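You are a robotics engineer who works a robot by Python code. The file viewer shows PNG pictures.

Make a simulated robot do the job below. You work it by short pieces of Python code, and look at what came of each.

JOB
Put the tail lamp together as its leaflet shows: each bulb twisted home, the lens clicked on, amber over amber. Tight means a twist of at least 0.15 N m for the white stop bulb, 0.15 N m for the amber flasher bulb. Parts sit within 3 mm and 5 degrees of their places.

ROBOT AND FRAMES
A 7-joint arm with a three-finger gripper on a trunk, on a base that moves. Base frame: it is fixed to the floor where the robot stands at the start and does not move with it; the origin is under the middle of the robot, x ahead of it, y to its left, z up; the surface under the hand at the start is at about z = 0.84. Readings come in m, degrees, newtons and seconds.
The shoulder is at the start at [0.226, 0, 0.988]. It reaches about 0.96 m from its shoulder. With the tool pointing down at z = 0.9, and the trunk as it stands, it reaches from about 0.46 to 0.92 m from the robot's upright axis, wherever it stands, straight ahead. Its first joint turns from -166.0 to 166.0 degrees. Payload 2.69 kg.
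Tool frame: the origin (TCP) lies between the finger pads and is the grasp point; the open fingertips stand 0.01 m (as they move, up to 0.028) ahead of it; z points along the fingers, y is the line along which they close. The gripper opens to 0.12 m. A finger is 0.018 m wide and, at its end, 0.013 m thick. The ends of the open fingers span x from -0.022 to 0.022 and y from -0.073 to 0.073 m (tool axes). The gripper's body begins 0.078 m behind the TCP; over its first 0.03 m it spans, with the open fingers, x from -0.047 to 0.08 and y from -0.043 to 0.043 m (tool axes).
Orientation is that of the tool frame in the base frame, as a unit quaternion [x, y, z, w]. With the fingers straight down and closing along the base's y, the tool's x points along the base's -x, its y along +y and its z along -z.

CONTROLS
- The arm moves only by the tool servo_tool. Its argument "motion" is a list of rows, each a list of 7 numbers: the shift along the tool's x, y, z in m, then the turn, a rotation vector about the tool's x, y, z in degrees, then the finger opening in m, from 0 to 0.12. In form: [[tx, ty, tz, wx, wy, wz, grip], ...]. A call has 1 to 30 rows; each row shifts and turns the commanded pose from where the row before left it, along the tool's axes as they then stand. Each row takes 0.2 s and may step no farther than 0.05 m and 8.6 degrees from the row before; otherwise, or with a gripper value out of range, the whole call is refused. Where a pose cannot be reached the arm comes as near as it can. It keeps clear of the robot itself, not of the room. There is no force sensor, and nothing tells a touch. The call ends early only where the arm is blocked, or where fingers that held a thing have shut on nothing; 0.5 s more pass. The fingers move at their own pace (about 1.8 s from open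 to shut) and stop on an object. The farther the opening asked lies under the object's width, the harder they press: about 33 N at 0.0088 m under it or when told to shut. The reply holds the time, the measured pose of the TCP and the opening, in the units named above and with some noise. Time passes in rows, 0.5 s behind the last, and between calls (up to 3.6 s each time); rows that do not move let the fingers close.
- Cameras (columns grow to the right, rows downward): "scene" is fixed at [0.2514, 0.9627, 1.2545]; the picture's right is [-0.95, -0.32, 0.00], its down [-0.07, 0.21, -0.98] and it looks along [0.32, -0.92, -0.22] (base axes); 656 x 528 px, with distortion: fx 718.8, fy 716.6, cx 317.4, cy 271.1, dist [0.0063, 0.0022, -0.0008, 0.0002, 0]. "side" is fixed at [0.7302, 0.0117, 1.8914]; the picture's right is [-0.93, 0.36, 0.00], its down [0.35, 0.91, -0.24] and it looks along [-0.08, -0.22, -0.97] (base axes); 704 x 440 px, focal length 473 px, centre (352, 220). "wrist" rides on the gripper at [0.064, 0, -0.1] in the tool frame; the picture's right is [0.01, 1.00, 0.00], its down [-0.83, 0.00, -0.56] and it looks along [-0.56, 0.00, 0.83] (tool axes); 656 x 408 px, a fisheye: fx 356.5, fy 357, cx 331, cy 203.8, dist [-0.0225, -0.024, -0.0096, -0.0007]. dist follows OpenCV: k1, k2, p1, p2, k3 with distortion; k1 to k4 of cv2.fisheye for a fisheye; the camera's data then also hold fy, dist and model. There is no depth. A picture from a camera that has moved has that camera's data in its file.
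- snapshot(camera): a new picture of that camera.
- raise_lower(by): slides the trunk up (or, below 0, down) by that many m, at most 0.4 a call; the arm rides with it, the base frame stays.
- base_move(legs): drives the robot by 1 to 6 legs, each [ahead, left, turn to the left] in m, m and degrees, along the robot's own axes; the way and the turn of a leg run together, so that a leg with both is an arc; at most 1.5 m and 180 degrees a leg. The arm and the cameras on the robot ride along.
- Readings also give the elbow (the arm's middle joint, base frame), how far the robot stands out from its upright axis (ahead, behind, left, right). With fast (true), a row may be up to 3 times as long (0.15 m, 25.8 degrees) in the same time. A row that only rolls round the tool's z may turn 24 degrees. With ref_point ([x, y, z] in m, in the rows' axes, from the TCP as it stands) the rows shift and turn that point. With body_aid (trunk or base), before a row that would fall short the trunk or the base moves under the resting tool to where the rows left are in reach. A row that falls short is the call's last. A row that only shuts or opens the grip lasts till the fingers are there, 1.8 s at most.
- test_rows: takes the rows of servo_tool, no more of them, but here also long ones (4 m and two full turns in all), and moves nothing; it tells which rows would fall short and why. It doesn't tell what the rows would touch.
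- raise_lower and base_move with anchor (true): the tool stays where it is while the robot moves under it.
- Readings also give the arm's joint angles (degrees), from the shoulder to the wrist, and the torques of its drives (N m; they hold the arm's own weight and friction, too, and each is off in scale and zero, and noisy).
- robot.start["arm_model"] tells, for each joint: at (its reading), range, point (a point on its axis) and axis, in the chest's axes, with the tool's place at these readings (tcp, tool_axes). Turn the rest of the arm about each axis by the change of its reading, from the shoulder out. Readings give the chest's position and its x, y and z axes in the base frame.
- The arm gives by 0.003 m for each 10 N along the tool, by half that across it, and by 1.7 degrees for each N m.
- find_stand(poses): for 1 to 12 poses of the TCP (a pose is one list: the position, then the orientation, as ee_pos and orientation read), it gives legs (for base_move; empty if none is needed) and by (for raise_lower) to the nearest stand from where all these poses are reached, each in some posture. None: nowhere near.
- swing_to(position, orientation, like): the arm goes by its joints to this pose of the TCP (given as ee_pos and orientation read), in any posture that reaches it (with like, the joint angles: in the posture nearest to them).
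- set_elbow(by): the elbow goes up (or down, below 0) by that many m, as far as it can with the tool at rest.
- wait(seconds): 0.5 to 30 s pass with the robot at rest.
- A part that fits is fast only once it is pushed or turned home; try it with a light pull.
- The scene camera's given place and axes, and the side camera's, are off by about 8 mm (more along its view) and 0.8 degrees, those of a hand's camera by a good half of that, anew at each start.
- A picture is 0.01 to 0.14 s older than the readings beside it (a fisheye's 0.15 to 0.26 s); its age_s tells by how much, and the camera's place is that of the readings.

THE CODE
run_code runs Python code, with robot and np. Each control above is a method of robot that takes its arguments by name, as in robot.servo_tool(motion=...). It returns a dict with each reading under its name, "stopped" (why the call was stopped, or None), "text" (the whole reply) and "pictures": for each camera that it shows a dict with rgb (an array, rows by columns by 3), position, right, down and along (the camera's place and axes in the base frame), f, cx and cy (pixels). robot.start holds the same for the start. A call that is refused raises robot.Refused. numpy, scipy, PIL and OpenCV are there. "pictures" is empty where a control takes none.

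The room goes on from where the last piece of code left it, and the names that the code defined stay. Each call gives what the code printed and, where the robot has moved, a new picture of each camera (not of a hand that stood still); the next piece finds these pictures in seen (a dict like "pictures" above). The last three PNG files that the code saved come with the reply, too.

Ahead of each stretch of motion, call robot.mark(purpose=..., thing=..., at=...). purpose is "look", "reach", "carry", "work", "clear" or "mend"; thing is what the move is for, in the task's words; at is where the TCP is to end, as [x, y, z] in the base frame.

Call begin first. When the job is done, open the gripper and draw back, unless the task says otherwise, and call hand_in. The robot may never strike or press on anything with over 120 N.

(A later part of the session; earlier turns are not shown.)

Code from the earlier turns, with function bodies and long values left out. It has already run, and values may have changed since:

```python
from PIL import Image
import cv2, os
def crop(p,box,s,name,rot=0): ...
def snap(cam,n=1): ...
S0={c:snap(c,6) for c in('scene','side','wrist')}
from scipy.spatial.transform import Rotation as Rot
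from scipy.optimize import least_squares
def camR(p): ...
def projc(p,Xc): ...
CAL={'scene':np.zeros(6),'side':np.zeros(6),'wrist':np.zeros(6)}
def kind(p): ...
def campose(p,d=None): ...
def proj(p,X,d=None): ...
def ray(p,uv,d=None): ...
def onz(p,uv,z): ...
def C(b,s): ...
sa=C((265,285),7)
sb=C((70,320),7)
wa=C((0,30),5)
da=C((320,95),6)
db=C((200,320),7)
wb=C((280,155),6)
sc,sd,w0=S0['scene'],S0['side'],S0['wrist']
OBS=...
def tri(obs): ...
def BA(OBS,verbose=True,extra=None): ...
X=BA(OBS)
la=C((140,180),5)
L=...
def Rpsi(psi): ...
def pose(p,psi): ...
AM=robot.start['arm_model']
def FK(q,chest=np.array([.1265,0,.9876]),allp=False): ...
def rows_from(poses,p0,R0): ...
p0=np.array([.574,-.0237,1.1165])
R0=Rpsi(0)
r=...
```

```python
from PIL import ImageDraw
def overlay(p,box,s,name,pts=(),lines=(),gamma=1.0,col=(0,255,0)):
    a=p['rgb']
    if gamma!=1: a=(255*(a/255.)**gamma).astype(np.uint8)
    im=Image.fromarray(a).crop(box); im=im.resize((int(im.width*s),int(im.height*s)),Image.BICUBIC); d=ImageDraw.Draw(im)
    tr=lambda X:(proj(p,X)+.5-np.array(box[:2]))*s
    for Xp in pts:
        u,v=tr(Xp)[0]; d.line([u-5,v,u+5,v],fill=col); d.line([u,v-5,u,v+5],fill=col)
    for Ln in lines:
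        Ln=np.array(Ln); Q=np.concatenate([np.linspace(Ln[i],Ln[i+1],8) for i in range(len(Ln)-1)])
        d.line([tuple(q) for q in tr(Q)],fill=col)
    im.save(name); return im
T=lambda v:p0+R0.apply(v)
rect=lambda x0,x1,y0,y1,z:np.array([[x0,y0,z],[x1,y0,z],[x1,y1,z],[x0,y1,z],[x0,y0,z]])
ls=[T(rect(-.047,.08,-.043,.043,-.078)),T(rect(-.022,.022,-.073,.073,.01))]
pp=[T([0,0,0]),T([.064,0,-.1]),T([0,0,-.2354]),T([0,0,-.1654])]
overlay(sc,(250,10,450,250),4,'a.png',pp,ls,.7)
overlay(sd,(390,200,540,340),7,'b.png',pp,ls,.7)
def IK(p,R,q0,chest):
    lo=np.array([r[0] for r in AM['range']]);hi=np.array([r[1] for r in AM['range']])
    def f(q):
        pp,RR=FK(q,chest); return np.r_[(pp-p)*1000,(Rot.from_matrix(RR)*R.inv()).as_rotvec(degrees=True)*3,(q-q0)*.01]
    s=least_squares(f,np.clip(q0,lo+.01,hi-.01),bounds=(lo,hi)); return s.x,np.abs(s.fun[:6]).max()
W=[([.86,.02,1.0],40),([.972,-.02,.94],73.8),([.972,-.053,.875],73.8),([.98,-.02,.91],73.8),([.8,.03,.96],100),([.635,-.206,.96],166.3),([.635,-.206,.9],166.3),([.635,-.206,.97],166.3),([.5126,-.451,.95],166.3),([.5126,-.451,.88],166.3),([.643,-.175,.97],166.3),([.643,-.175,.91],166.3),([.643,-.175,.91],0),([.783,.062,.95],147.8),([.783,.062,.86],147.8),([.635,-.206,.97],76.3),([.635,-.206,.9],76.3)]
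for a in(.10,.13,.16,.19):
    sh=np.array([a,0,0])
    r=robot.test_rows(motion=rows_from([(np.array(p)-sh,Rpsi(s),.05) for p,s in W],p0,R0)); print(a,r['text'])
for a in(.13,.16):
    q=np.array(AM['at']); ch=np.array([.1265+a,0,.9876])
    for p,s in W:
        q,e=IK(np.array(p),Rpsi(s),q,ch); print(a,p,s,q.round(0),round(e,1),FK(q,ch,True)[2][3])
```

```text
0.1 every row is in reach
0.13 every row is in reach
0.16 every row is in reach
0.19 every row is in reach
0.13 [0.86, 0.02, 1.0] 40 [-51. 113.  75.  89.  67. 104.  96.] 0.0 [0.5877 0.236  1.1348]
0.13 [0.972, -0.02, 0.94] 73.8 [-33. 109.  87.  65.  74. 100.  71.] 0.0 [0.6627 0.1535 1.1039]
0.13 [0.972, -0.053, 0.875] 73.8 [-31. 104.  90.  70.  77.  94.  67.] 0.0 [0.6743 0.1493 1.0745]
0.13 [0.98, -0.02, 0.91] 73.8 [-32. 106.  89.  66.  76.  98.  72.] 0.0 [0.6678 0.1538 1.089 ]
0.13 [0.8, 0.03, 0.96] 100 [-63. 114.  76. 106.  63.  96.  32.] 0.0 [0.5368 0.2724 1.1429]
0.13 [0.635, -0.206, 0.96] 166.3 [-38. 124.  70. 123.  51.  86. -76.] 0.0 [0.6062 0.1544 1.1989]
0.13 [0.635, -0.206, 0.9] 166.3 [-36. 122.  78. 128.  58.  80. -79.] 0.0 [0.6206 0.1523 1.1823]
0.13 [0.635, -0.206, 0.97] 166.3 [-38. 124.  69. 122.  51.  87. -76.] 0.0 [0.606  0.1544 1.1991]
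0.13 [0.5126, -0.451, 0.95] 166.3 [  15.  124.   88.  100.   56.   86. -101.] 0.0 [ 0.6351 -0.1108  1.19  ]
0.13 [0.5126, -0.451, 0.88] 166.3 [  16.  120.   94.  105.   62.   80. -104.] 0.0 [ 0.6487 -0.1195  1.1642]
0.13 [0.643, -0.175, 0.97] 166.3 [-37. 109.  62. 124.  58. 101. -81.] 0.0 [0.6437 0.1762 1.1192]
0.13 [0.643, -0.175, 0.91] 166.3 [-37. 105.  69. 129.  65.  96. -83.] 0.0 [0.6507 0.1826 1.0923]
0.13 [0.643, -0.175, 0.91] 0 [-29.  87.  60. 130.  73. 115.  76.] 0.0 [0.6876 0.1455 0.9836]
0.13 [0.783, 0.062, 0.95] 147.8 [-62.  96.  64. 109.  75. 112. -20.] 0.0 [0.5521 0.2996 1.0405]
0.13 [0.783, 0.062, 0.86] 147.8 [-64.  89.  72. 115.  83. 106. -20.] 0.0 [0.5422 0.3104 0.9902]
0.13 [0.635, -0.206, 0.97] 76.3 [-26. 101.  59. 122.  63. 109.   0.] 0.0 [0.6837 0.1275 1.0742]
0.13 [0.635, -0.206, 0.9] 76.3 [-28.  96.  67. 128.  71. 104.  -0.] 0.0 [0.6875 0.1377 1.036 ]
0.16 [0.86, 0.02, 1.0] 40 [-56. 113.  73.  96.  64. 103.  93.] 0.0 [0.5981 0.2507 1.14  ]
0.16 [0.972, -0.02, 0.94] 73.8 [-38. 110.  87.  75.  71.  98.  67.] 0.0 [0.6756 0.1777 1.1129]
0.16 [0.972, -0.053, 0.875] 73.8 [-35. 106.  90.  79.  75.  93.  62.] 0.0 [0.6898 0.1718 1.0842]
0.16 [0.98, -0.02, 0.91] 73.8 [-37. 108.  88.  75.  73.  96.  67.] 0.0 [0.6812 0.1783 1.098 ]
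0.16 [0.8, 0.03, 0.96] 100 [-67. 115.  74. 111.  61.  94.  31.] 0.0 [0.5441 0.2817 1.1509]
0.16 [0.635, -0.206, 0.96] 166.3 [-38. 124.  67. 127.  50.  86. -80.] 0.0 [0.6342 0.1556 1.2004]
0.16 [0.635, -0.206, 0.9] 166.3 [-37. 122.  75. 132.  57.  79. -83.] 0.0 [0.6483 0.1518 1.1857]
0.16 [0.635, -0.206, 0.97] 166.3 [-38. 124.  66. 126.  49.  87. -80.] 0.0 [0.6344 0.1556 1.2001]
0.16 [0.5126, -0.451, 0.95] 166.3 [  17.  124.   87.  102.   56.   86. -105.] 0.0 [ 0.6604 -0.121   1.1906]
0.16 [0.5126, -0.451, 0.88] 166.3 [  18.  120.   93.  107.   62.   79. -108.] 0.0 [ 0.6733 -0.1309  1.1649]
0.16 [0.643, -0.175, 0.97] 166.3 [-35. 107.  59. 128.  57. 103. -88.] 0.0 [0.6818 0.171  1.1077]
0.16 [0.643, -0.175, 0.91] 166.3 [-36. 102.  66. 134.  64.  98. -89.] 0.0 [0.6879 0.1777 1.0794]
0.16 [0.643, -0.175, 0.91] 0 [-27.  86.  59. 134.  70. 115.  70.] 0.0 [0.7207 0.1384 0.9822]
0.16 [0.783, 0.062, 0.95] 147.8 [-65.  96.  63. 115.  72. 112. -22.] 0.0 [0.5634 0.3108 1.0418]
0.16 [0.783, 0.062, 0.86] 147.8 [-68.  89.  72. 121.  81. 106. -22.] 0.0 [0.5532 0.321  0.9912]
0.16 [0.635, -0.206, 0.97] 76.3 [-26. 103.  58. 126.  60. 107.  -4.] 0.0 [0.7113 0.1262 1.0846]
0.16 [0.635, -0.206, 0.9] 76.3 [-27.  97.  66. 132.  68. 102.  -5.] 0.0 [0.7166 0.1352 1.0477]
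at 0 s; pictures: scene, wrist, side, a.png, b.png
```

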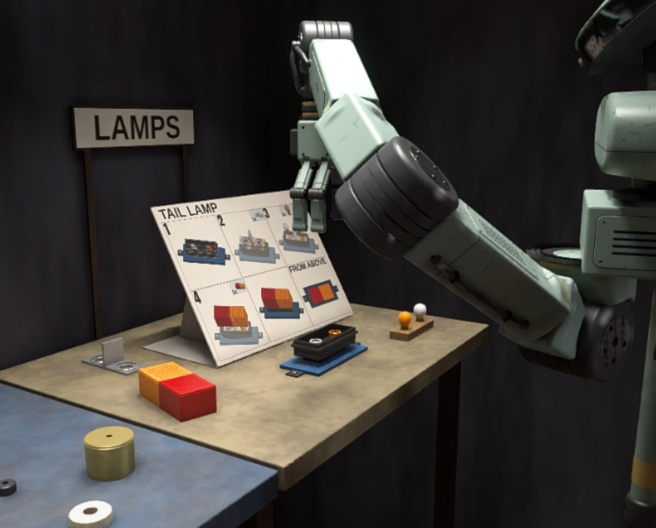

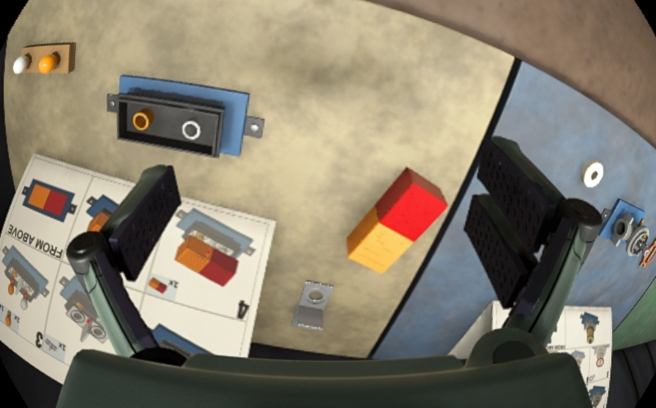

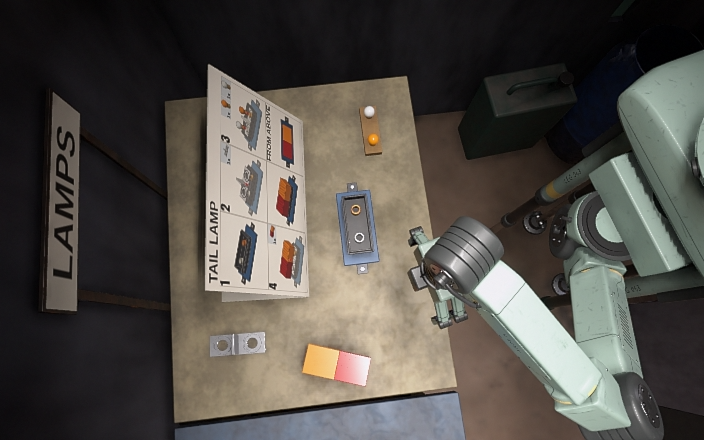

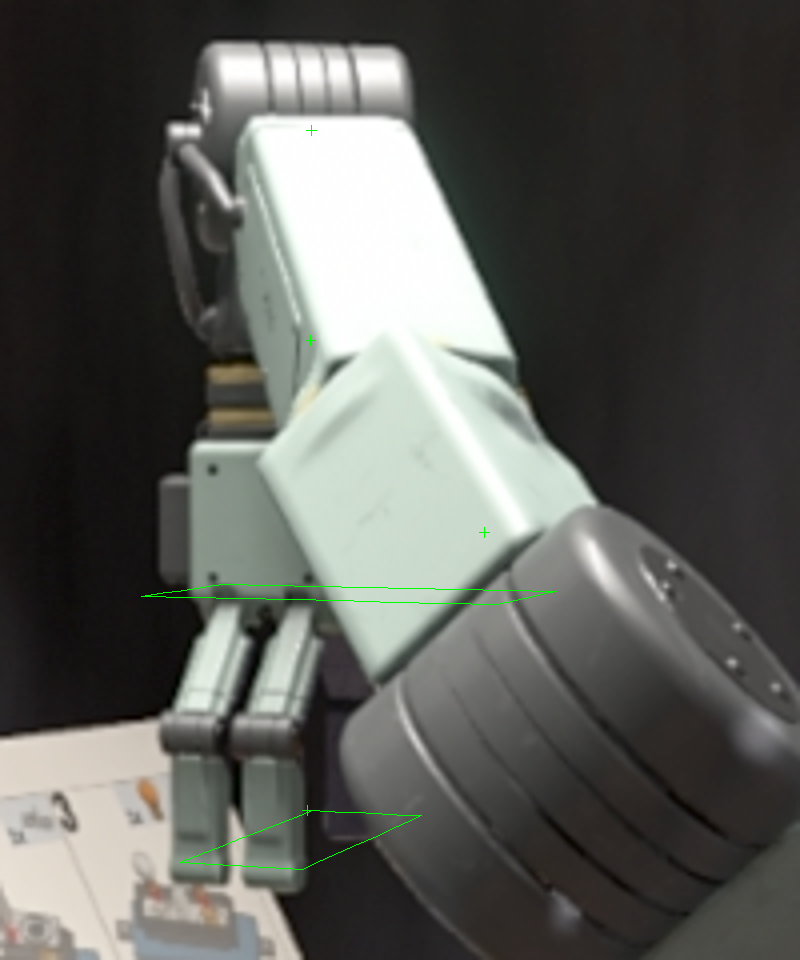

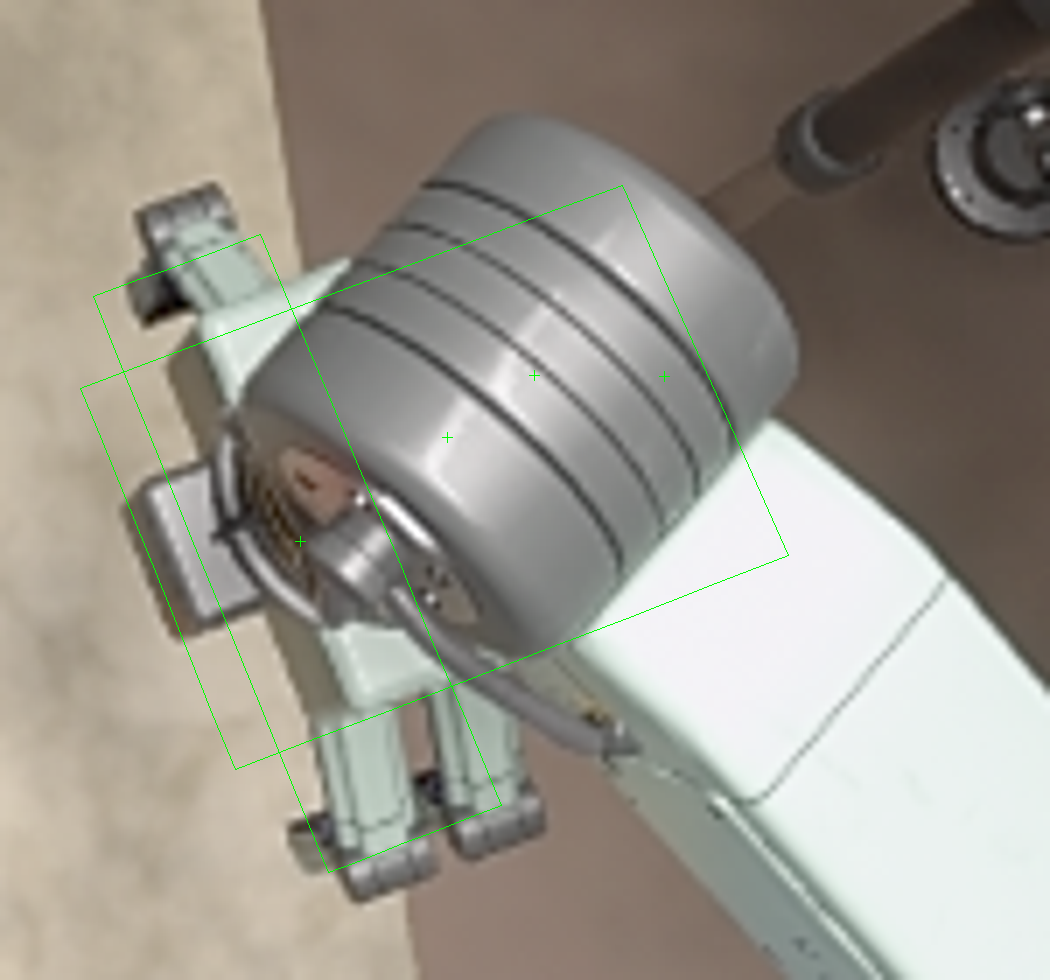

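```python
LOG=[]
def show(r):
    LOG.append({k:v for k,v in r.items() if k!='pictures'})
    R=Rot.from_quat(r['orientation']); e=(R*Rpsi(0).inv()).as_euler('xyz',degrees=True)
    ch=np.array(r['chest position']); 
    print('t',r['time'],'pos',r['ee_pos'],'rpy',e.round(2),'w',r['width'],'stop',r['stopped'])
    print('  q',r['joint angles'],'tau',r['joint torques'],'base',r['robot x, y, heading'],'chest',r['chest position'])
robot.mark(purpose='reach',thing='reflector',at=[0.972,-0.053,0.88])
r=robot.base_move(legs=[[0.12,0,0]]); show(r); print(r['text'])
S1={c:snap(c,4) for c in('scene','side','wrist')}
print(S1['wrist']['position'])
```

```text
t 1.5 pos [0.694, -0.0223, 1.1153] rpy [ 0.11 -0.11  0.11] w 0.1199 stop None
  q [-58.7, 118.5, 51.7, 102.8, 49.7, 115.2, 116.4] tau [1.01, 13.26, -7.54, -3.37, 0.07, -0.16, 0.01] base [0.1169, -0.0014, -0.2] chest [0.2459, -0.0004, 0.9879]
time: 1.5
ee_pos: [0.694, -0.0223, 1.1153]
orientation: [-0.001, 1.0, 0.001, 0.001]
width: 0.1199
joint angles: [-58.7, 118.5, 51.7, 102.8, 49.7, 115.2, 116.4]
joint torques: [1.01, 13.26, -7.54, -3.37, 0.07, -0.16, 0.01]
elbow: [0.5301, 0.2482, 1.1768]
trunk travel left (down, up): [-0.565, 0.049]
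robot x, y, heading: [0.1169, -0.0014, -0.2]
stands out: [0.623, 0.306, 0.313, 0.306]
chest position: [0.2459, -0.0004, 0.9879]
chest axes: [[1.0, 0.001, -0.0005], [-0.001, 1.0, 0.0], [0.0005, 0.0, 1.0]]
[ 0.6284 -0.0229  1.2153]
at 1 s; pictures: scene, wrist, side
```

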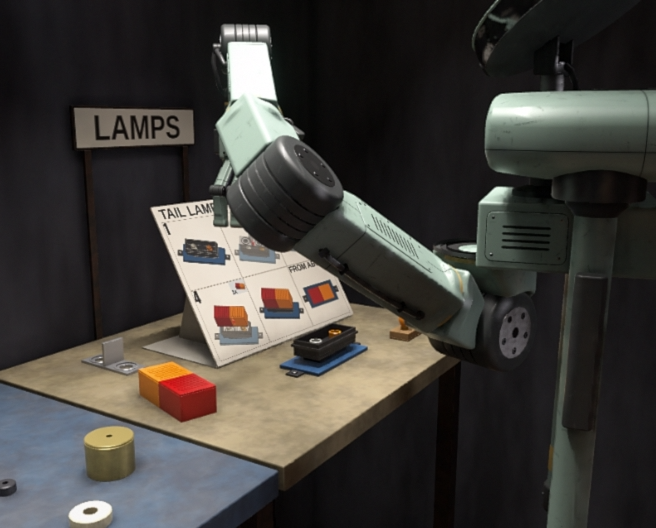

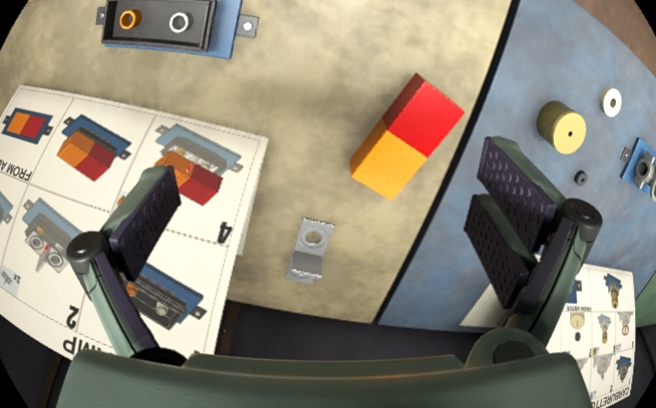

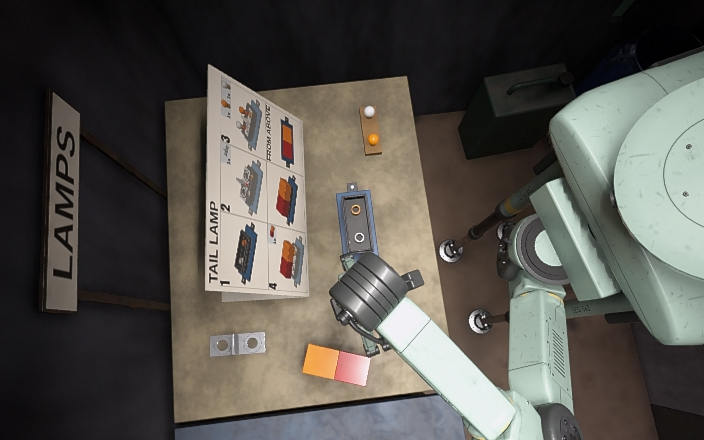

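```python
for p in (S0['wrist'],S1['wrist'],seen['wrist'],r['pictures'].get('wrist')):
    if p: print(p['position'],p['right'],p['down'],p['along'],p['age_s'])
w1=S1['wrist']
overlay(w1,(85,0,275,70),7,'a.png',[X[n] for n in X])
overlay(w1,(275,60,475,295),5,'b.png',[X[n] for n in X])
crop(w1,(0,75,280,370),4,'c.png',180)
```

```text
[ 0.51   -0.0239  1.2155] [-0.0056  1.     -0.0017] [0.8319 0.0056 0.5549] [ 0.5549  0.0016 -0.8319] 0.251
[ 0.6284 -0.0229  1.2153] [-0.0067  1.      0.0003] [0.8314 0.0054 0.5555] [ 0.5555  0.0038 -0.8315] 0.248
[ 0.6284 -0.0229  1.2153] [-0.0067  1.      0.0003] [0.8314 0.0054 0.5555] [ 0.5555  0.0038 -0.8315] 0.248
at 1 s; pictures: a.png, b.png, c.png
```

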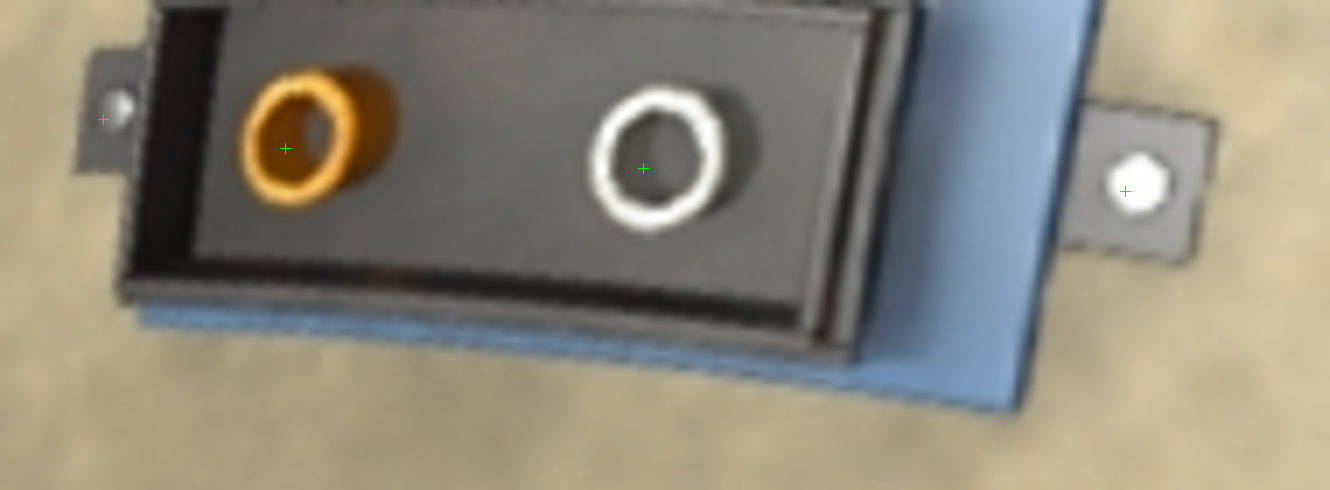

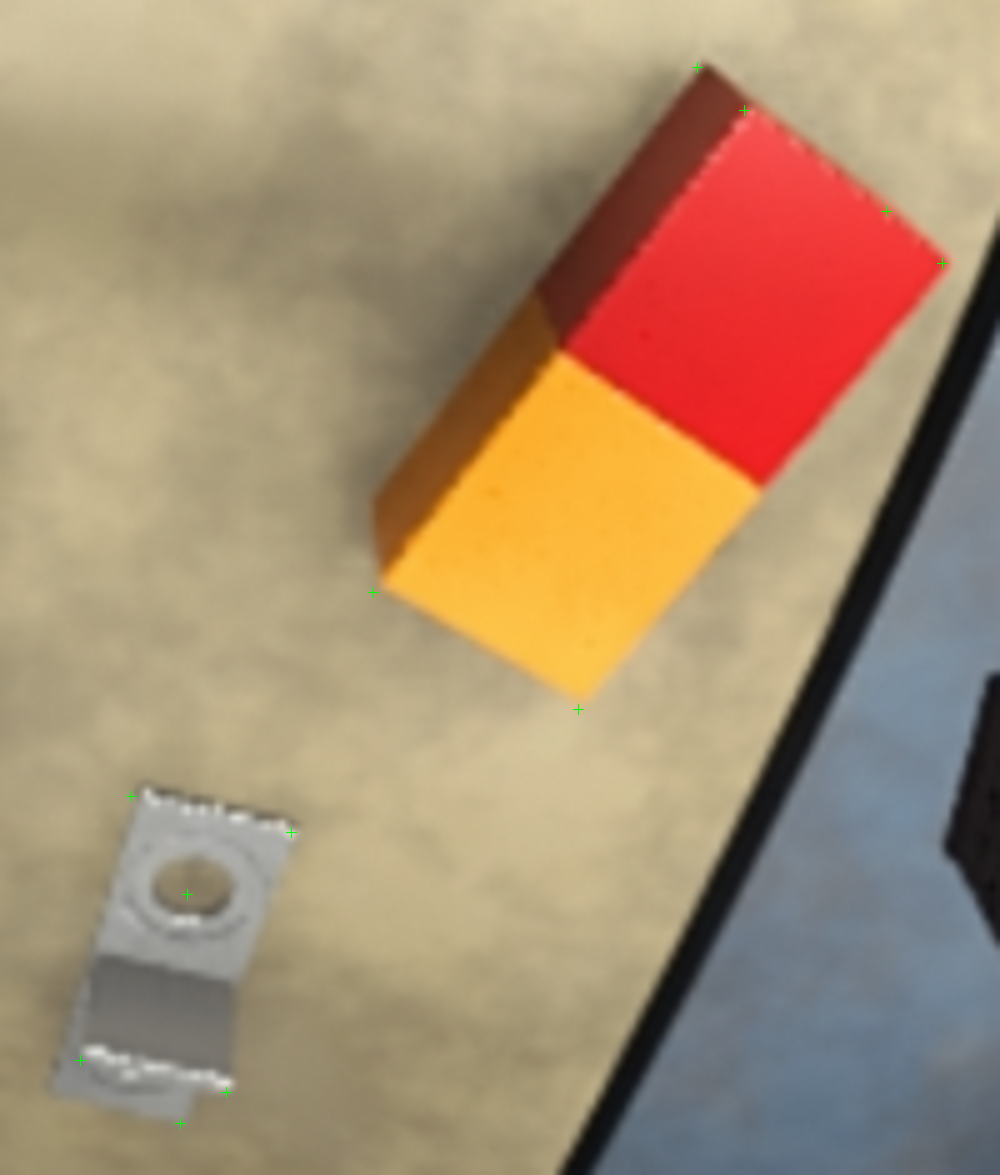

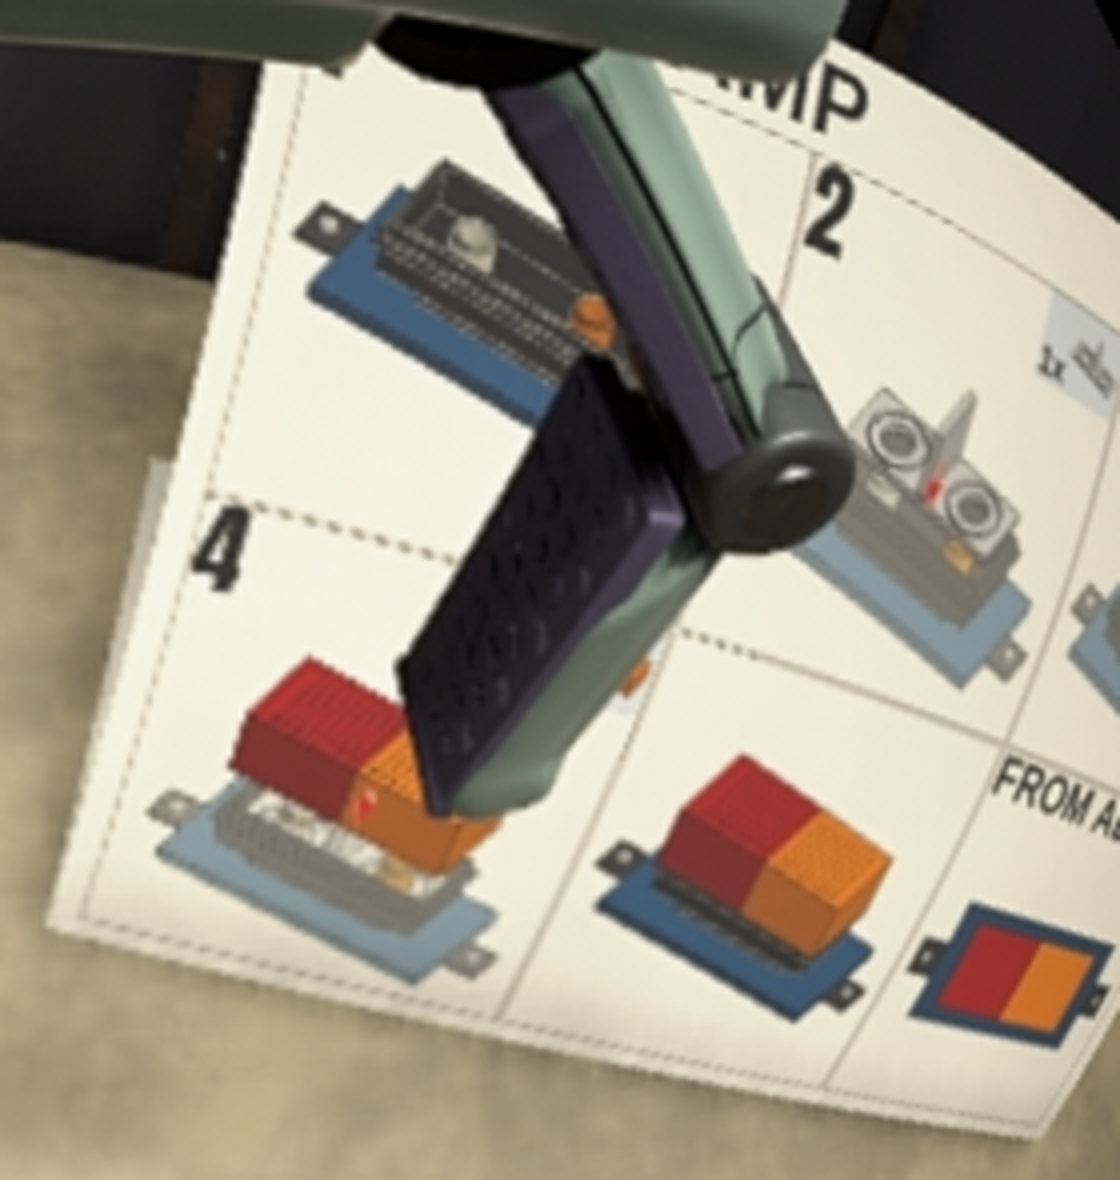

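```python
from scipy.interpolate import PchipInterpolator
a1=C((85,0),7); b1=C((275,60),5)
for n,uv in {'sockW':a1(656,159),'sockA':a1(298,139),'scrP':a1(1138,183),'plFP':a1(1017,412),'lensRM':b1(753,105),'lensRP':b1(951,259),'lensAP':b1(586,704),'lensAM':b1(381,584),'lensRMb':b1(706,61),'refNM':b1(140,789),'refNP':b1(299,826),'refHoleN':b1(193,888),'finM':b1(86,1052),'finP':b1(233,1086),'refFP':b1(187,1119)}.items(): OBS[n].append((w1,uv))
CMD={'p':np.array([.6934,-.0228,1.1158]),'R':Rpsi(0.05),'psi':0.05,'g':0.12}
def plan(W,vmax=.035,wmax=7.5,nmin=3,ramp=3):
    # W: list of (pos,psi,grip)
    K=np.array([np.r_[CMD['p'],CMD['psi'],CMD['g']]]+[np.r_[p,s,g] for p,s,g in W],float)
    d=np.maximum(np.maximum(np.linalg.norm(np.diff(K[:,:3],axis=0),axis=1)/vmax,np.abs(np.diff(K[:,3]))/wmax),1e-3)
    s=np.r_[0,np.cumsum(d)]; f=PchipInterpolator(s,K)
    ss=np.linspace(0,s[-1],600); Q=f(ss)
    dd=np.maximum(np.maximum(np.linalg.norm(np.diff(Q[:,:3],axis=0),axis=1)/vmax,np.abs(np.diff(Q[:,3]))/wmax),1e-9); Ls=np.r_[0,np.cumsum(dd)]
    n=nmin
    while True:
        i=np.arange(n); v=np.minimum(1,np.minimum((i+.7)/ramp,(n-i-.3)/ramp))
        if v.sum()>=Ls[-1]: break
        n+=1
    u=np.cumsum(v)/v.sum()*Ls[-1]
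    return f(np.interp(u,Ls,ss))
def torows(Q): return rows_from([(q[:3],Rpsi(q[3]),float(np.clip(q[4],0,.12))) for q in Q],CMD['p'],CMD['R'])
def run(Q,quiet=False):
    global last
    for i in range(0,len(Q),30):
        q=Q[i:i+30]; r=robot.servo_tool(motion=torows(q))
        CMD.update(p=q[-1,:3].copy(),R=Rpsi(q[-1,3]),psi=q[-1,3],g=q[-1,4]); last=r
        show(r); LOG[-1]['cmd']=q[-1].copy(); print('  cmd',q[-1],'err mm',((np.array(r['ee_pos'])-CMD['p'])*1000).round(1))
        if r['stopped'] or 'short' in r['text']: print(r['text']); break
    return r
def go(W,grip_now=False,**k):
    Q=plan(W,**k)
    if grip_now: Q[:,4]=W[-1][2]
    return run(Q)
def leafclear(Q):
    A=np.array([.7935,-.0955,.83]);B=np.array([.9375,-.1383,1.098]);Cc=np.array([.6676,-.502,.83])
    G=np.array([A+a*(B-A)+b*(Cc-A) for a in np.linspace(0,1,60) for b in np.linspace(0,1,60)])
    boxes=[((-.047,-.043,-.135),(.082,.043,-.075)),((-.022,-.075,-.08),(.022,.075,.028)),((-.065,-.065,-.28),(.065,.065,-.135))]
    out=[]
    for q in Q:
        Gt=Rpsi(q[3]).inv().apply(G-q[:3]); out.append(min(np.linalg.norm(np.maximum(0,np.maximum(np.array(lo)-Gt,Gt-np.array(hi))),axis=1).min() for lo,hi in boxes))
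    return np.array(out)
nl=np.array([.279,.960,0])
W=[([.86,.022,1.02],48,.03),(np.array([.972,-.053,.935])+.03*nl,73.8,.03)]
Q=plan(W); Q[:,4]=.03; print(len(Q),leafclear(Q).round(3)); print(robot.test_rows(motion=torows(Q))['text'])
assert leafclear(Q).min()>.03
robot.mark(purpose='reach',thing='reflector',at=[0.972,-0.053,0.88])
r=run(Q)
S2={c:snap(c,4) for c in('scene','side','wrist')}
overlay(S2['wrist'],(170,20,490,240),4,'a.png',[X[n] for n in X if n[:3] in('ref','fin')])
```

```text
14 [0.184 0.169 0.145 0.121 0.104 0.091 0.076 0.079 0.074 0.05  0.046 0.045 0.042 0.039]
every row is in reach
t 4.7 pos [0.9802, -0.0235, 0.9348] rpy [ 0.14 -0.39 73.74] w 0.0301 stop None
  q [-28.6, 109.9, 92.6, 59.4, 71.7, 98.0, 74.8] tau [0.88, 24.62, -8.7, -1.24, 0.14, -0.3, 0.09] base [0.1196, -0.0017, 0.3] chest [0.2461, -0.0005, 0.9884]
  cmd [ 0.9804 -0.0242  0.935  73.8     0.03  ] err mm [-0.2  0.7 -0.2]
at 5 s; pictures: scene, wrist, side, a.png
```

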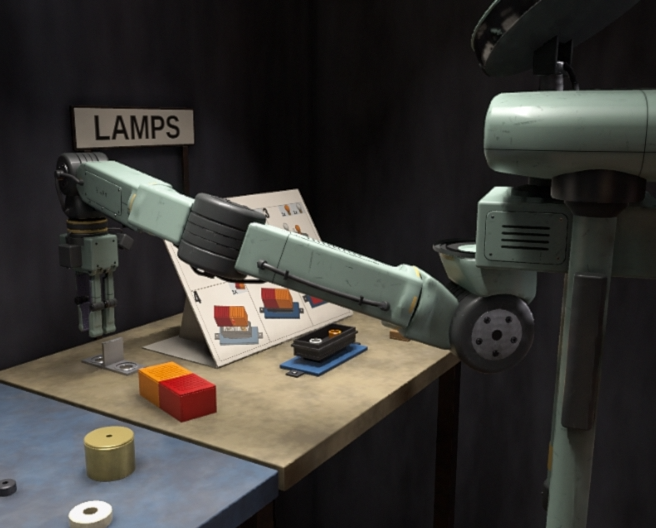

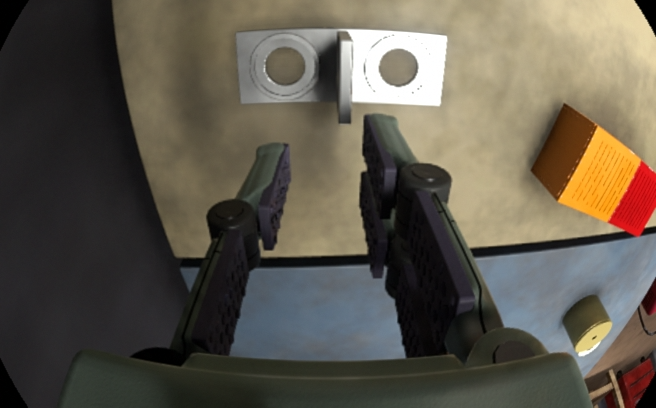

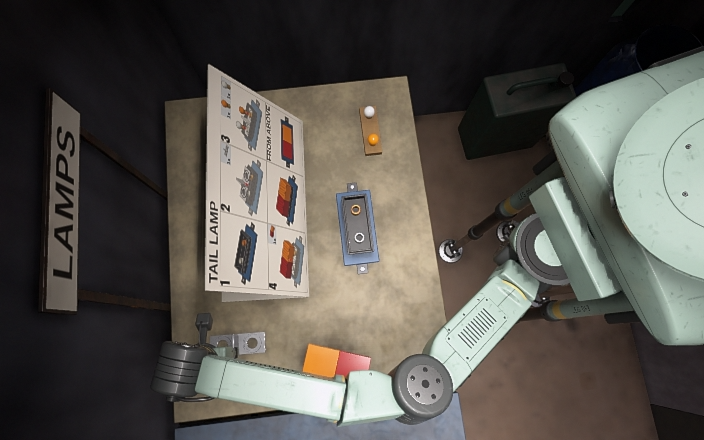

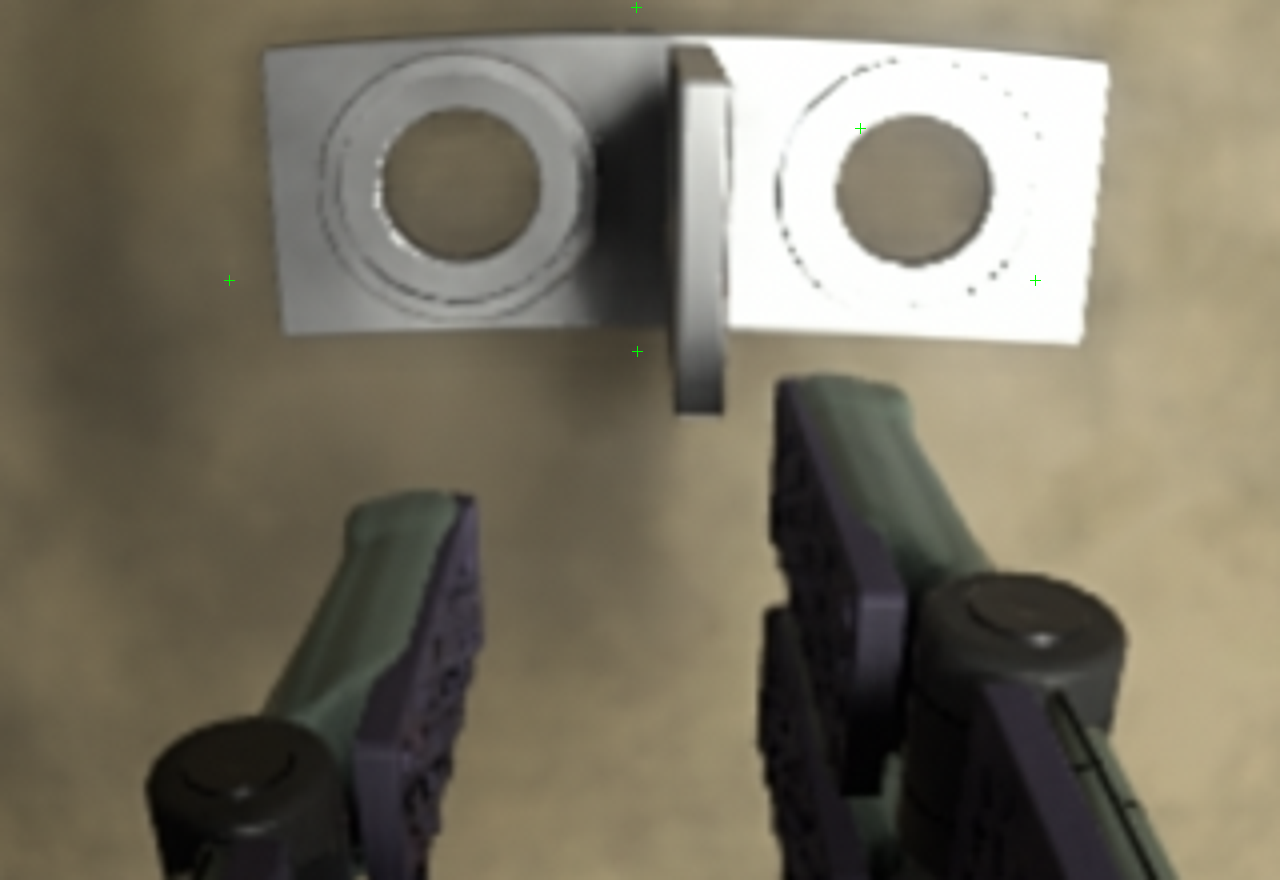

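```python
w2=S2['wrist']
overlay(w2,(520,90,656,245),6,'a.png')
overlay(w2,(240,100,440,290),6,'b.png',gamma=.6)
overlay(S2['scene'],(50,220,160,385),7,'c.png',gamma=.7)
```

```text
at 5 s; pictures: a.png, b.png, c.png
```

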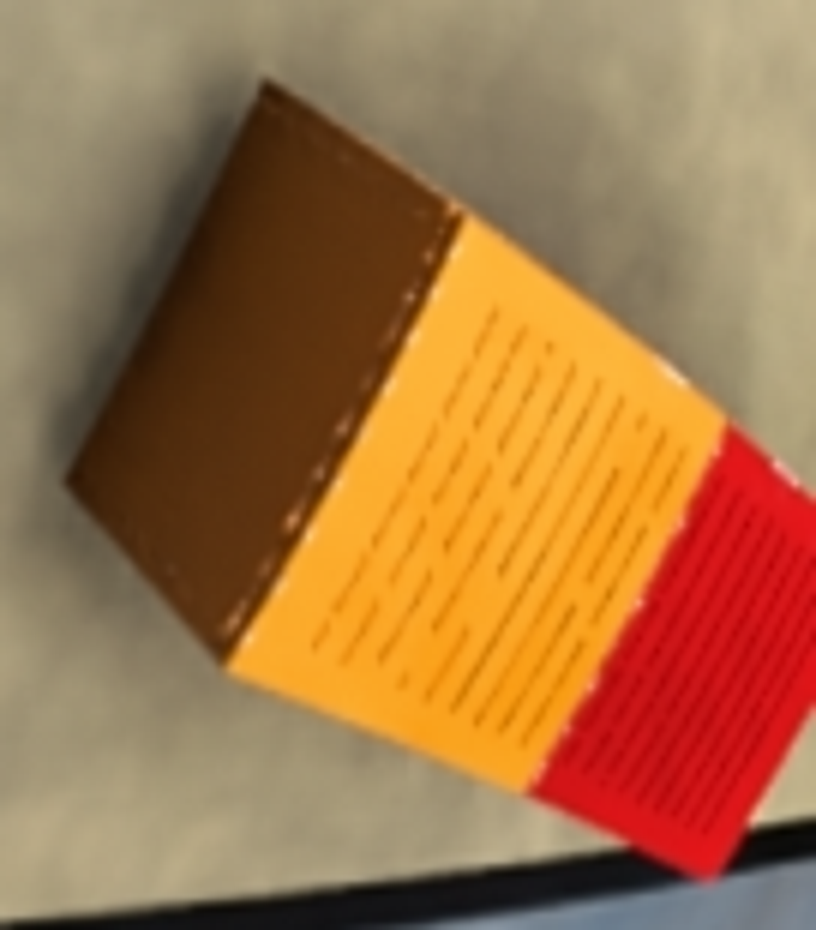

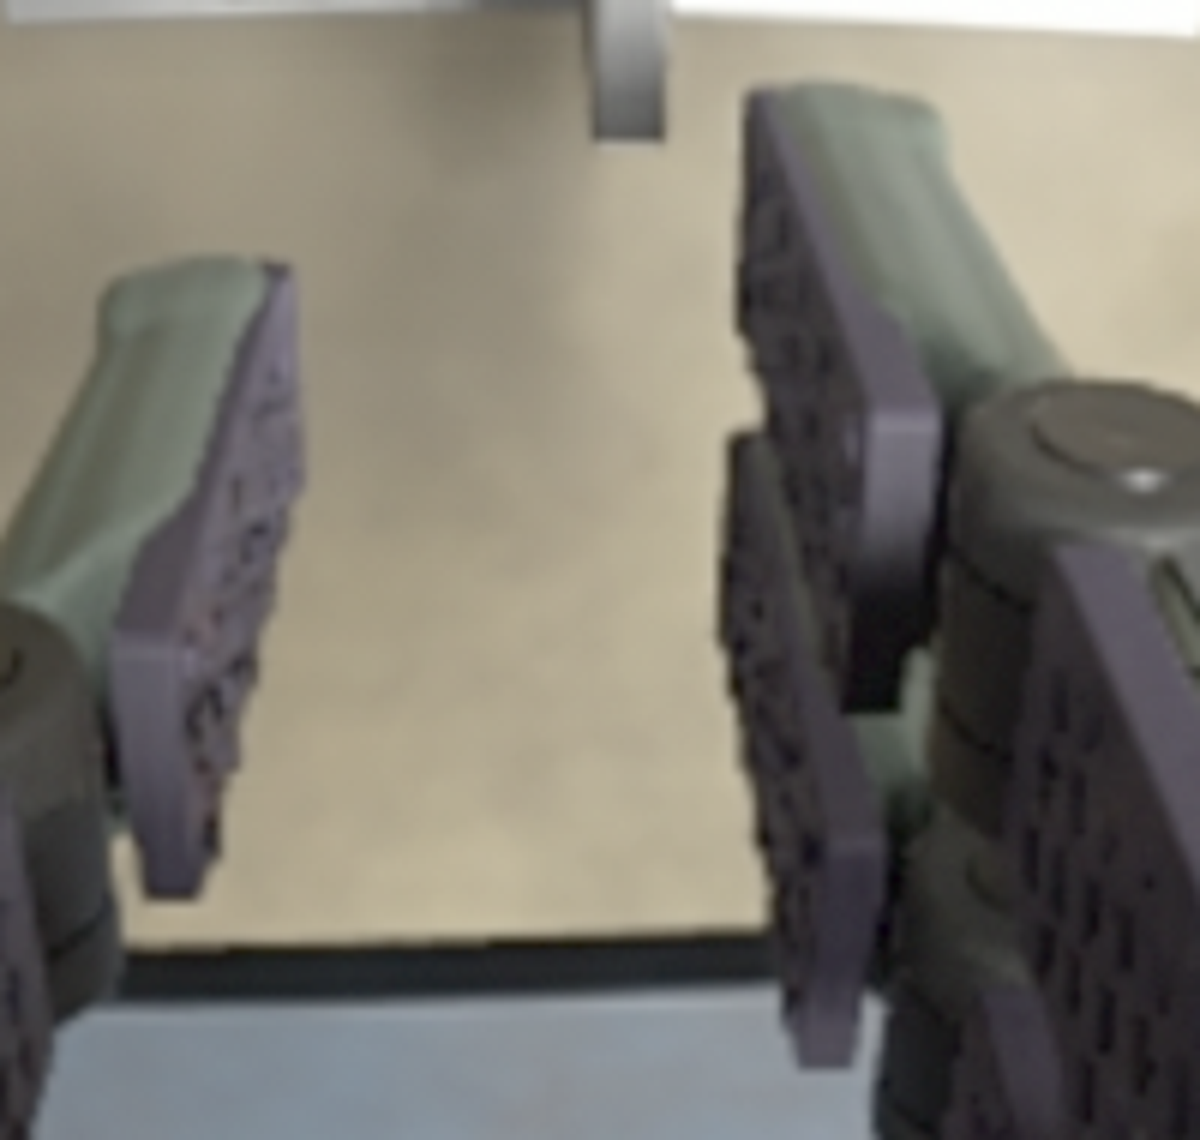

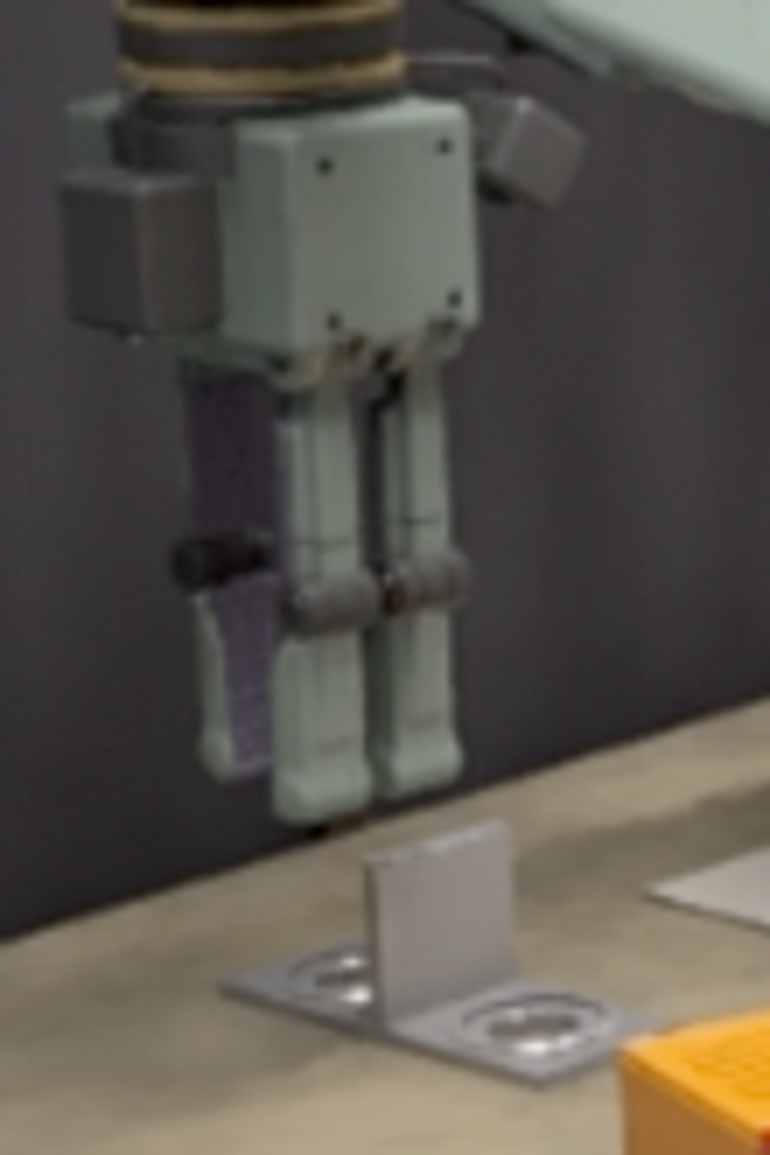

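```python
a2=C((170,20),4); l2=C((520,90),6); f2=C((240,100),6)
for n,uv in {'refNM':a2(1110,65),'refNP':a2(1083,344),'refFP':a2(283,335),'refHoleN':a2(914,190),'finM':a2(705,84),'finP':a2(699,414),'lensAM':l2(467,210),'lensAP':l2(224,672),'lensRP':l2(713,886)}.items(): OBS[n].append((w2,uv))
OBS['refFM']=[(w2,a2(263,52)),(sd,db(70,112)),(w1,b1(53,1094))]
OBS['refHoleF']=[(w2,a2(461,185)),(sd,db(157,177))]
OBS['lensAMb']=[(w2,l2(264,76)),(w0,wb(400,495)),(w1,b1(373,505))]
OBS['lensAPb']=[(w2,l2(63,481)),(sc,sb(490,528))]
WP=[(w0,np.array([.574,-.0235,1.1165]),0.05),(w1,np.array([.6934,-.0228,1.1158]),.05),(w2,CMD['p'].copy(),73.8)]
def mount():
    ts=[];Rs=[]
    for p,pos,psi in WP:
        Ri=Rpsi(psi).inv(); ts.append(Ri.apply(p['position']-pos)); Rs.append((Ri*Rot.from_matrix(camR(p))).as_quat())
    Rm=Rot.from_quat(Rs).mean().as_matrix(); m=dict(w0); m.update(position=np.mean(ts,0),right=Rm[:,0],down=Rm[:,1],along=Rm[:,2]); return m,np.array(ts),(Rot.from_matrix(Rm).inv()*Rot.from_quat(Rs)).as_rotvec(degrees=True)
MT,ts,rs=mount(); print(ts,rs,MT['right'],MT['down'],MT['along'])
TOOLOBS=[((.009,-.015),f2(293,265)),((-.009,-.015),f2(304,480)),((.022,.015),f2(745,92)),((.004,.015),f2(737,330)),((-.004,.015),f2(728,437)),((-.022,.015),f2(718,635))]
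SAMEZ=[['sockW','sockA'],['bulbA','bulbW'],['plFP','plNP','plNM'],['scrP','scrM'],['blkFP','blkNP','blkNM'],['lensAP','lensAM','lensRM','lensRP'],['lensRMb','lensRPb','lensAMb','lensAPb'],['refNP','refNM','refFP','refFM'],['finP','finM']]
VERT=[(n,n+'b') for n in['lensAP','lensAM','lensRM','lensRP']]
def campose(p,d=None):
    if d is None: d=CAL[kind(p)]+p.get('dn',0)
    if '_R' not in p or p.get('_k') is not p['along']: p['_R']=camR(p); p['_k']=p['along']
    R=p['_R']; return p['position']+R@d[:3], R@cv2.Rodrigues(np.array(d[3:]))[0]
def BA(verbose=True,only=None):
    names=list(OBS); X0=np.array([tri(OBS[n]) for n in names]); cams=['scene','side','wrist']; idx={n:i for i,n in enumerate(names)}
    sig={'scene':np.r_[.006,.006,.01,[np.radians(.6)]*3],'side':np.r_[.006,.006,.01,[np.radians(.6)]*3],'wrist':np.r_[.003,.003,.005,[np.radians(.35)]*3]}
    pics={}
    for n in names:
        for o in OBS[n]: pics.setdefault(id(o[0]),[o[0],[],[],[]]); e=pics[id(o[0])]; e[1].append(idx[n]); e[2].append(o[1]); e[3].append(o[2] if len(o)>2 else .45)
    wl=[k for k in pics if kind(pics[k][0])=='wrist']; nw=len(wl); o0=19+6*nw
    sn=np.r_[[.0006]*3,[np.radians(.12)]*3]
    def f(x):
        D={c:x[6*i:6*i+6] for i,c in enumerate(cams)}; zt=x[18]; Dn=x[19:o0].reshape(-1,6); Xx=x[o0:].reshape(-1,3); r=[]
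        for k,(p,ii,uv,sg) in pics.items():
            d=D[kind(p)]+(Dn[wl.index(k)] if k in wl else 0)
            r.append(((proj(p,Xx[ii],d)-np.array(uv))/np.array(sg)[:,None]).ravel())
        r.append(((proj(MT,[[a[0],a[1],zt] for a,_ in TOOLOBS],D['wrist'])-np.array([u for _,u in TOOLOBS]))/2.0).ravel()); r.append([(zt-.0278)/.0007])
        for c in cams: r.append(D[c]/sig[c])
        r.append((Dn/sn).ravel())
        for g in SAMEZ: z=Xx[[idx[n] for n in g],2]; r.append((z-z.mean())/.0003)
        for a,b in VERT: r.append((Xx[idx[a],:2]-Xx[idx[b],:2])/.0004)
        return np.concatenate(r)
    s=least_squares(f,np.r_[np.concatenate([CAL[c] for c in cams]),.0278,np.zeros(6*nw),X0.ravel()],loss='soft_l1',f_scale=2.,x_scale='jac')
    for i,c in enumerate(cams): CAL[c]=s.x[6*i:6*i+6]
    for j,k in enumerate(wl): pics[k][0]['dn']=s.x[19+6*j:25+6*j]
    sdv=np.sqrt(np.diag(np.linalg.inv(s.jac.T@s.jac))); Xr=dict(zip(names,s.x[o0:].reshape(-1,3)))
    if verbose:
        print('cost',s.cost,len(s.fun)-len(s.x),'zt',s.x[18])
        for i,c in enumerate(cams): print(c,(CAL[c][:3]*1000).round(1),np.degrees(CAL[c][3:]).round(2),'sd',(sdv[6*i:6*i+3]*1000).round(1),np.degrees(sdv[6*i+3:6*i+6]).round(2))
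        for k in wl: d=pics[k][0]['dn']; print(' dn',(d[:3]*1000).round(1),np.degrees(d[3:]).round(2))
        print('tool res',(proj(MT,[[a[0],a[1],s.x[18]] for a,_ in TOOLOBS],CAL['wrist'])-np.array([u for _,u in TOOLOBS])).round(1).tolist())
        for j,n in enumerate(names):
            if only is None or any(n.startswith(o) for o in only): print(n,Xr[n],(sdv[o0+3*j:o0+3+3*j]*1000).round(1),[float(np.linalg.norm(proj(o[0],Xr[n])[0]-o[1]).round(1)) for o in OBS[n]])
    return Xr
X=BA()
```

```text
[[ 0.064  -0.0003 -0.099 ]
 [ 0.065  -0.     -0.0995]
 [ 0.0621 -0.0001 -0.0971]] [[ 0.0987 -0.1001 -0.0805]
 [ 0.0555  0.0279 -0.0691]
 [-0.1541  0.0722  0.1496]] [ 0.0045  1.     -0.0005] [-0.831   0.0035 -0.5563] [-0.5563  0.0029  0.831 ]
cost 39.29186358405351 164 zt 0.027952409199288295
scene [ 6.2 -2.7  8. ] [ 0.63 -0.07 -0.02] sd [3.4 3.4 3.3] [0.16 0.17 0.15]
side [ 1.2  2.6 -6.3] [-0.23  0.23 -0.63] sd [4.6 4.6 3.5] [0.25 0.24 0.19]
wrist [ 0.6  0.1 -8. ] [0.18 0.61 0.  ] sd [0.5 0.7 2.1] [0.14 0.16 0.18]
 dn [ 0.3 -0.1  0.1] [0.01 0.15 0.07]
 dn [ 0.1  0.3 -0.1] [-0.05  0.02  0.01]
 dn [ 0.  -0.4 -0.1] [ 0.1  -0.06 -0.07]
tool res [[0.3, -0.3], [0.4, 2.0], [-0.1, -1.0], [-0.9, 0.1], [-0.4, -0.8], [-0.9, 1.3]]
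sockW [ 0.6387 -0.1703  0.8769] [1.2 1.1 2.1] [0.1, 0.0, 0.1, 0.0]
sockA [ 0.6236 -0.2324  0.8768] [1.4 1.4 2.1] [0.1, 0.2, 0.3, 0.1]
bulbA [ 0.5274 -0.378   0.8737] [1.8 2.2 2.5] [0.3, 0.4, 0.4]
bulbW [ 0.5108 -0.4455  0.8737] [2.  2.5 2.5] [0.1, 0.0, 0.0]
plFP [ 0.6892 -0.128   0.8401] [1.1 1.1 2.1] [0.6, 0.2, 0.3, 0.1]
plNP [ 0.6121 -0.11    0.8403] [1.2 1.1 2.1] [0.4, 0.3, 0.4]
plNM [ 0.5732 -0.2743  0.8403] [1.5 1.7 2.1] [0.4, 0.2, 0.3]
scrP [ 0.6535 -0.1068  0.8395] [1.1 1.  2.1] [0.2, 0.3, 0.2, 0.0]
scrM [ 0.6081 -0.296   0.8395] [1.6 1.8 2.1] [0.1, 0.2]
blkFP [ 0.5521 -0.3597  0.8482] [1.7 2.1 2.5] [0.1, 0.2, 0.2]
blkNP [ 0.5135 -0.3502  0.8482] [1.8 2.1 2.5] [0.1, 0.2, 0.3]
blkNM [ 0.4857 -0.4663  0.8482] [2.1 2.6 2.5] [0.2, 0.4, 0.4]
lensAP [0.8479 0.0546 0.877 ] [0.8 0.8 1.9] [0.2, 0.2, 0.3, 0.4, 0.1]
lensAM [0.8172 0.0053 0.877 ] [0.8 0.8 1.8] [0.3, 0.4, 0.2, 0.2, 0.5]
lensRM [0.7047 0.0767 0.8769] [0.9 0.8 1.9] [0.2, 0.3, 0.3, 0.1]
lensRP [0.735  0.1254 0.8768] [0.9 0.8 1.9] [0.4, 0.8, 0.2, 0.3, 0.6]
lensRMb [0.7048 0.0767 0.8357] [0.9 0.9 1.9] [0.1, 0.3, 0.1]
lensRPb [0.7353 0.1255 0.8359] [0.9 0.9 1.9] [0.2, 0.8]
refNP [ 0.9127 -0.0101  0.8391] [0.8 1.  2. ] [0.3, 0.7, 0.1, 0.3, 0.3]
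refNM [ 0.901  -0.052   0.8391] [0.9 1.  2. ] [1.2, 0.1, 0.7, 0.6]
refFP [ 1.0274 -0.0431  0.839 ] [1.  1.2 2. ] [0.4, 0.2, 0.2, 0.1]
refHoleN [ 0.9336 -0.0391  0.84  ] [0.8 1.  2. ] [0.0, 0.0, 0.1, 0.2, 0.1]
finP [ 0.9698 -0.0285  0.8806] [0.8 1.  2. ] [0.4, 0.5, 0.3, 0.4, 0.3]
finM [ 0.9588 -0.0667  0.8805] [0.8 1.1 2. ] [0.1, 0.1, 0.8, 0.7, 0.3]
refFM [ 1.0155 -0.0844  0.8391] [1.  1.2 2. ] [0.1, 0.1, 0.5]
refHoleF [ 0.9947 -0.0567  0.841 ] [1.2 1.3 5.1] [0.1, 0.3]
lensAMb [0.8173 0.0055 0.8357] [0.8 0.9 1.9] [0.0, 0.3, 0.6]
lensAPb [0.8477 0.0544 0.8355] [0.8 0.9 1.9] [0.4, 0.6]
at 5 s; pictures: none, as the robot has not moved
```

```python
CH=np.array([.2461,-.0005,.988])
for l in LOG:
    p,R=FK(l['joint angles'],CH); print(p,(Rot.from_matrix(R)*Rpsi(0).inv()).as_euler('xyz',degrees=True),l['ee_pos'],l.get('cmd'))
print(seen['wrist']['position'],w2['position'],last['pictures'].keys(), last['pictures']['wrist']['position'] if 'wrist' in last['pictures'] else None)
print(last['text'])
```

```text
[ 0.6936 -0.0244  1.1174] [ 0.0464 -0.0335  0.0653] [0.694, -0.0223, 1.1153] None
[ 0.9805 -0.0257  0.934 ] [ 0.0911 -0.2517 73.6106] [0.9802, -0.0235, 0.9348] [ 0.9804 -0.0242  0.935  73.8     0.03  ]
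[ 0.9631 -0.0839  1.0321] [ 0.9631 -0.0839  1.0321] dict_keys([]) None
time: 4.7
ee_pos: [0.9802, -0.0235, 0.9348]
orientation: [-0.6, 0.8, 0.003, 0.002]
width: 0.0301
joint angles: [-28.6, 109.9, 92.6, 59.4, 71.7, 98.0, 74.8]
joint torques: [0.88, 24.62, -8.7, -1.24, 0.14, -0.3, 0.09]
elbow: [0.6601, 0.1338, 1.1082]
joints allow a turn about the tool's z of: [90.0, -250.0]
trunk travel left (down, up): [-0.565, 0.049]
robot x, y, heading: [0.1196, -0.0017, 0.3]
stands out: [0.91, 0.306, 0.306, 0.306]
chest position: [0.2461, -0.0005, 0.9884]
chest axes: [[1.0, 0.001, 0.0], [-0.001, 1.0, 0.0], [0.0, 0.0, 1.0]]
at 5 s; pictures: none, as the robot has not moved
```

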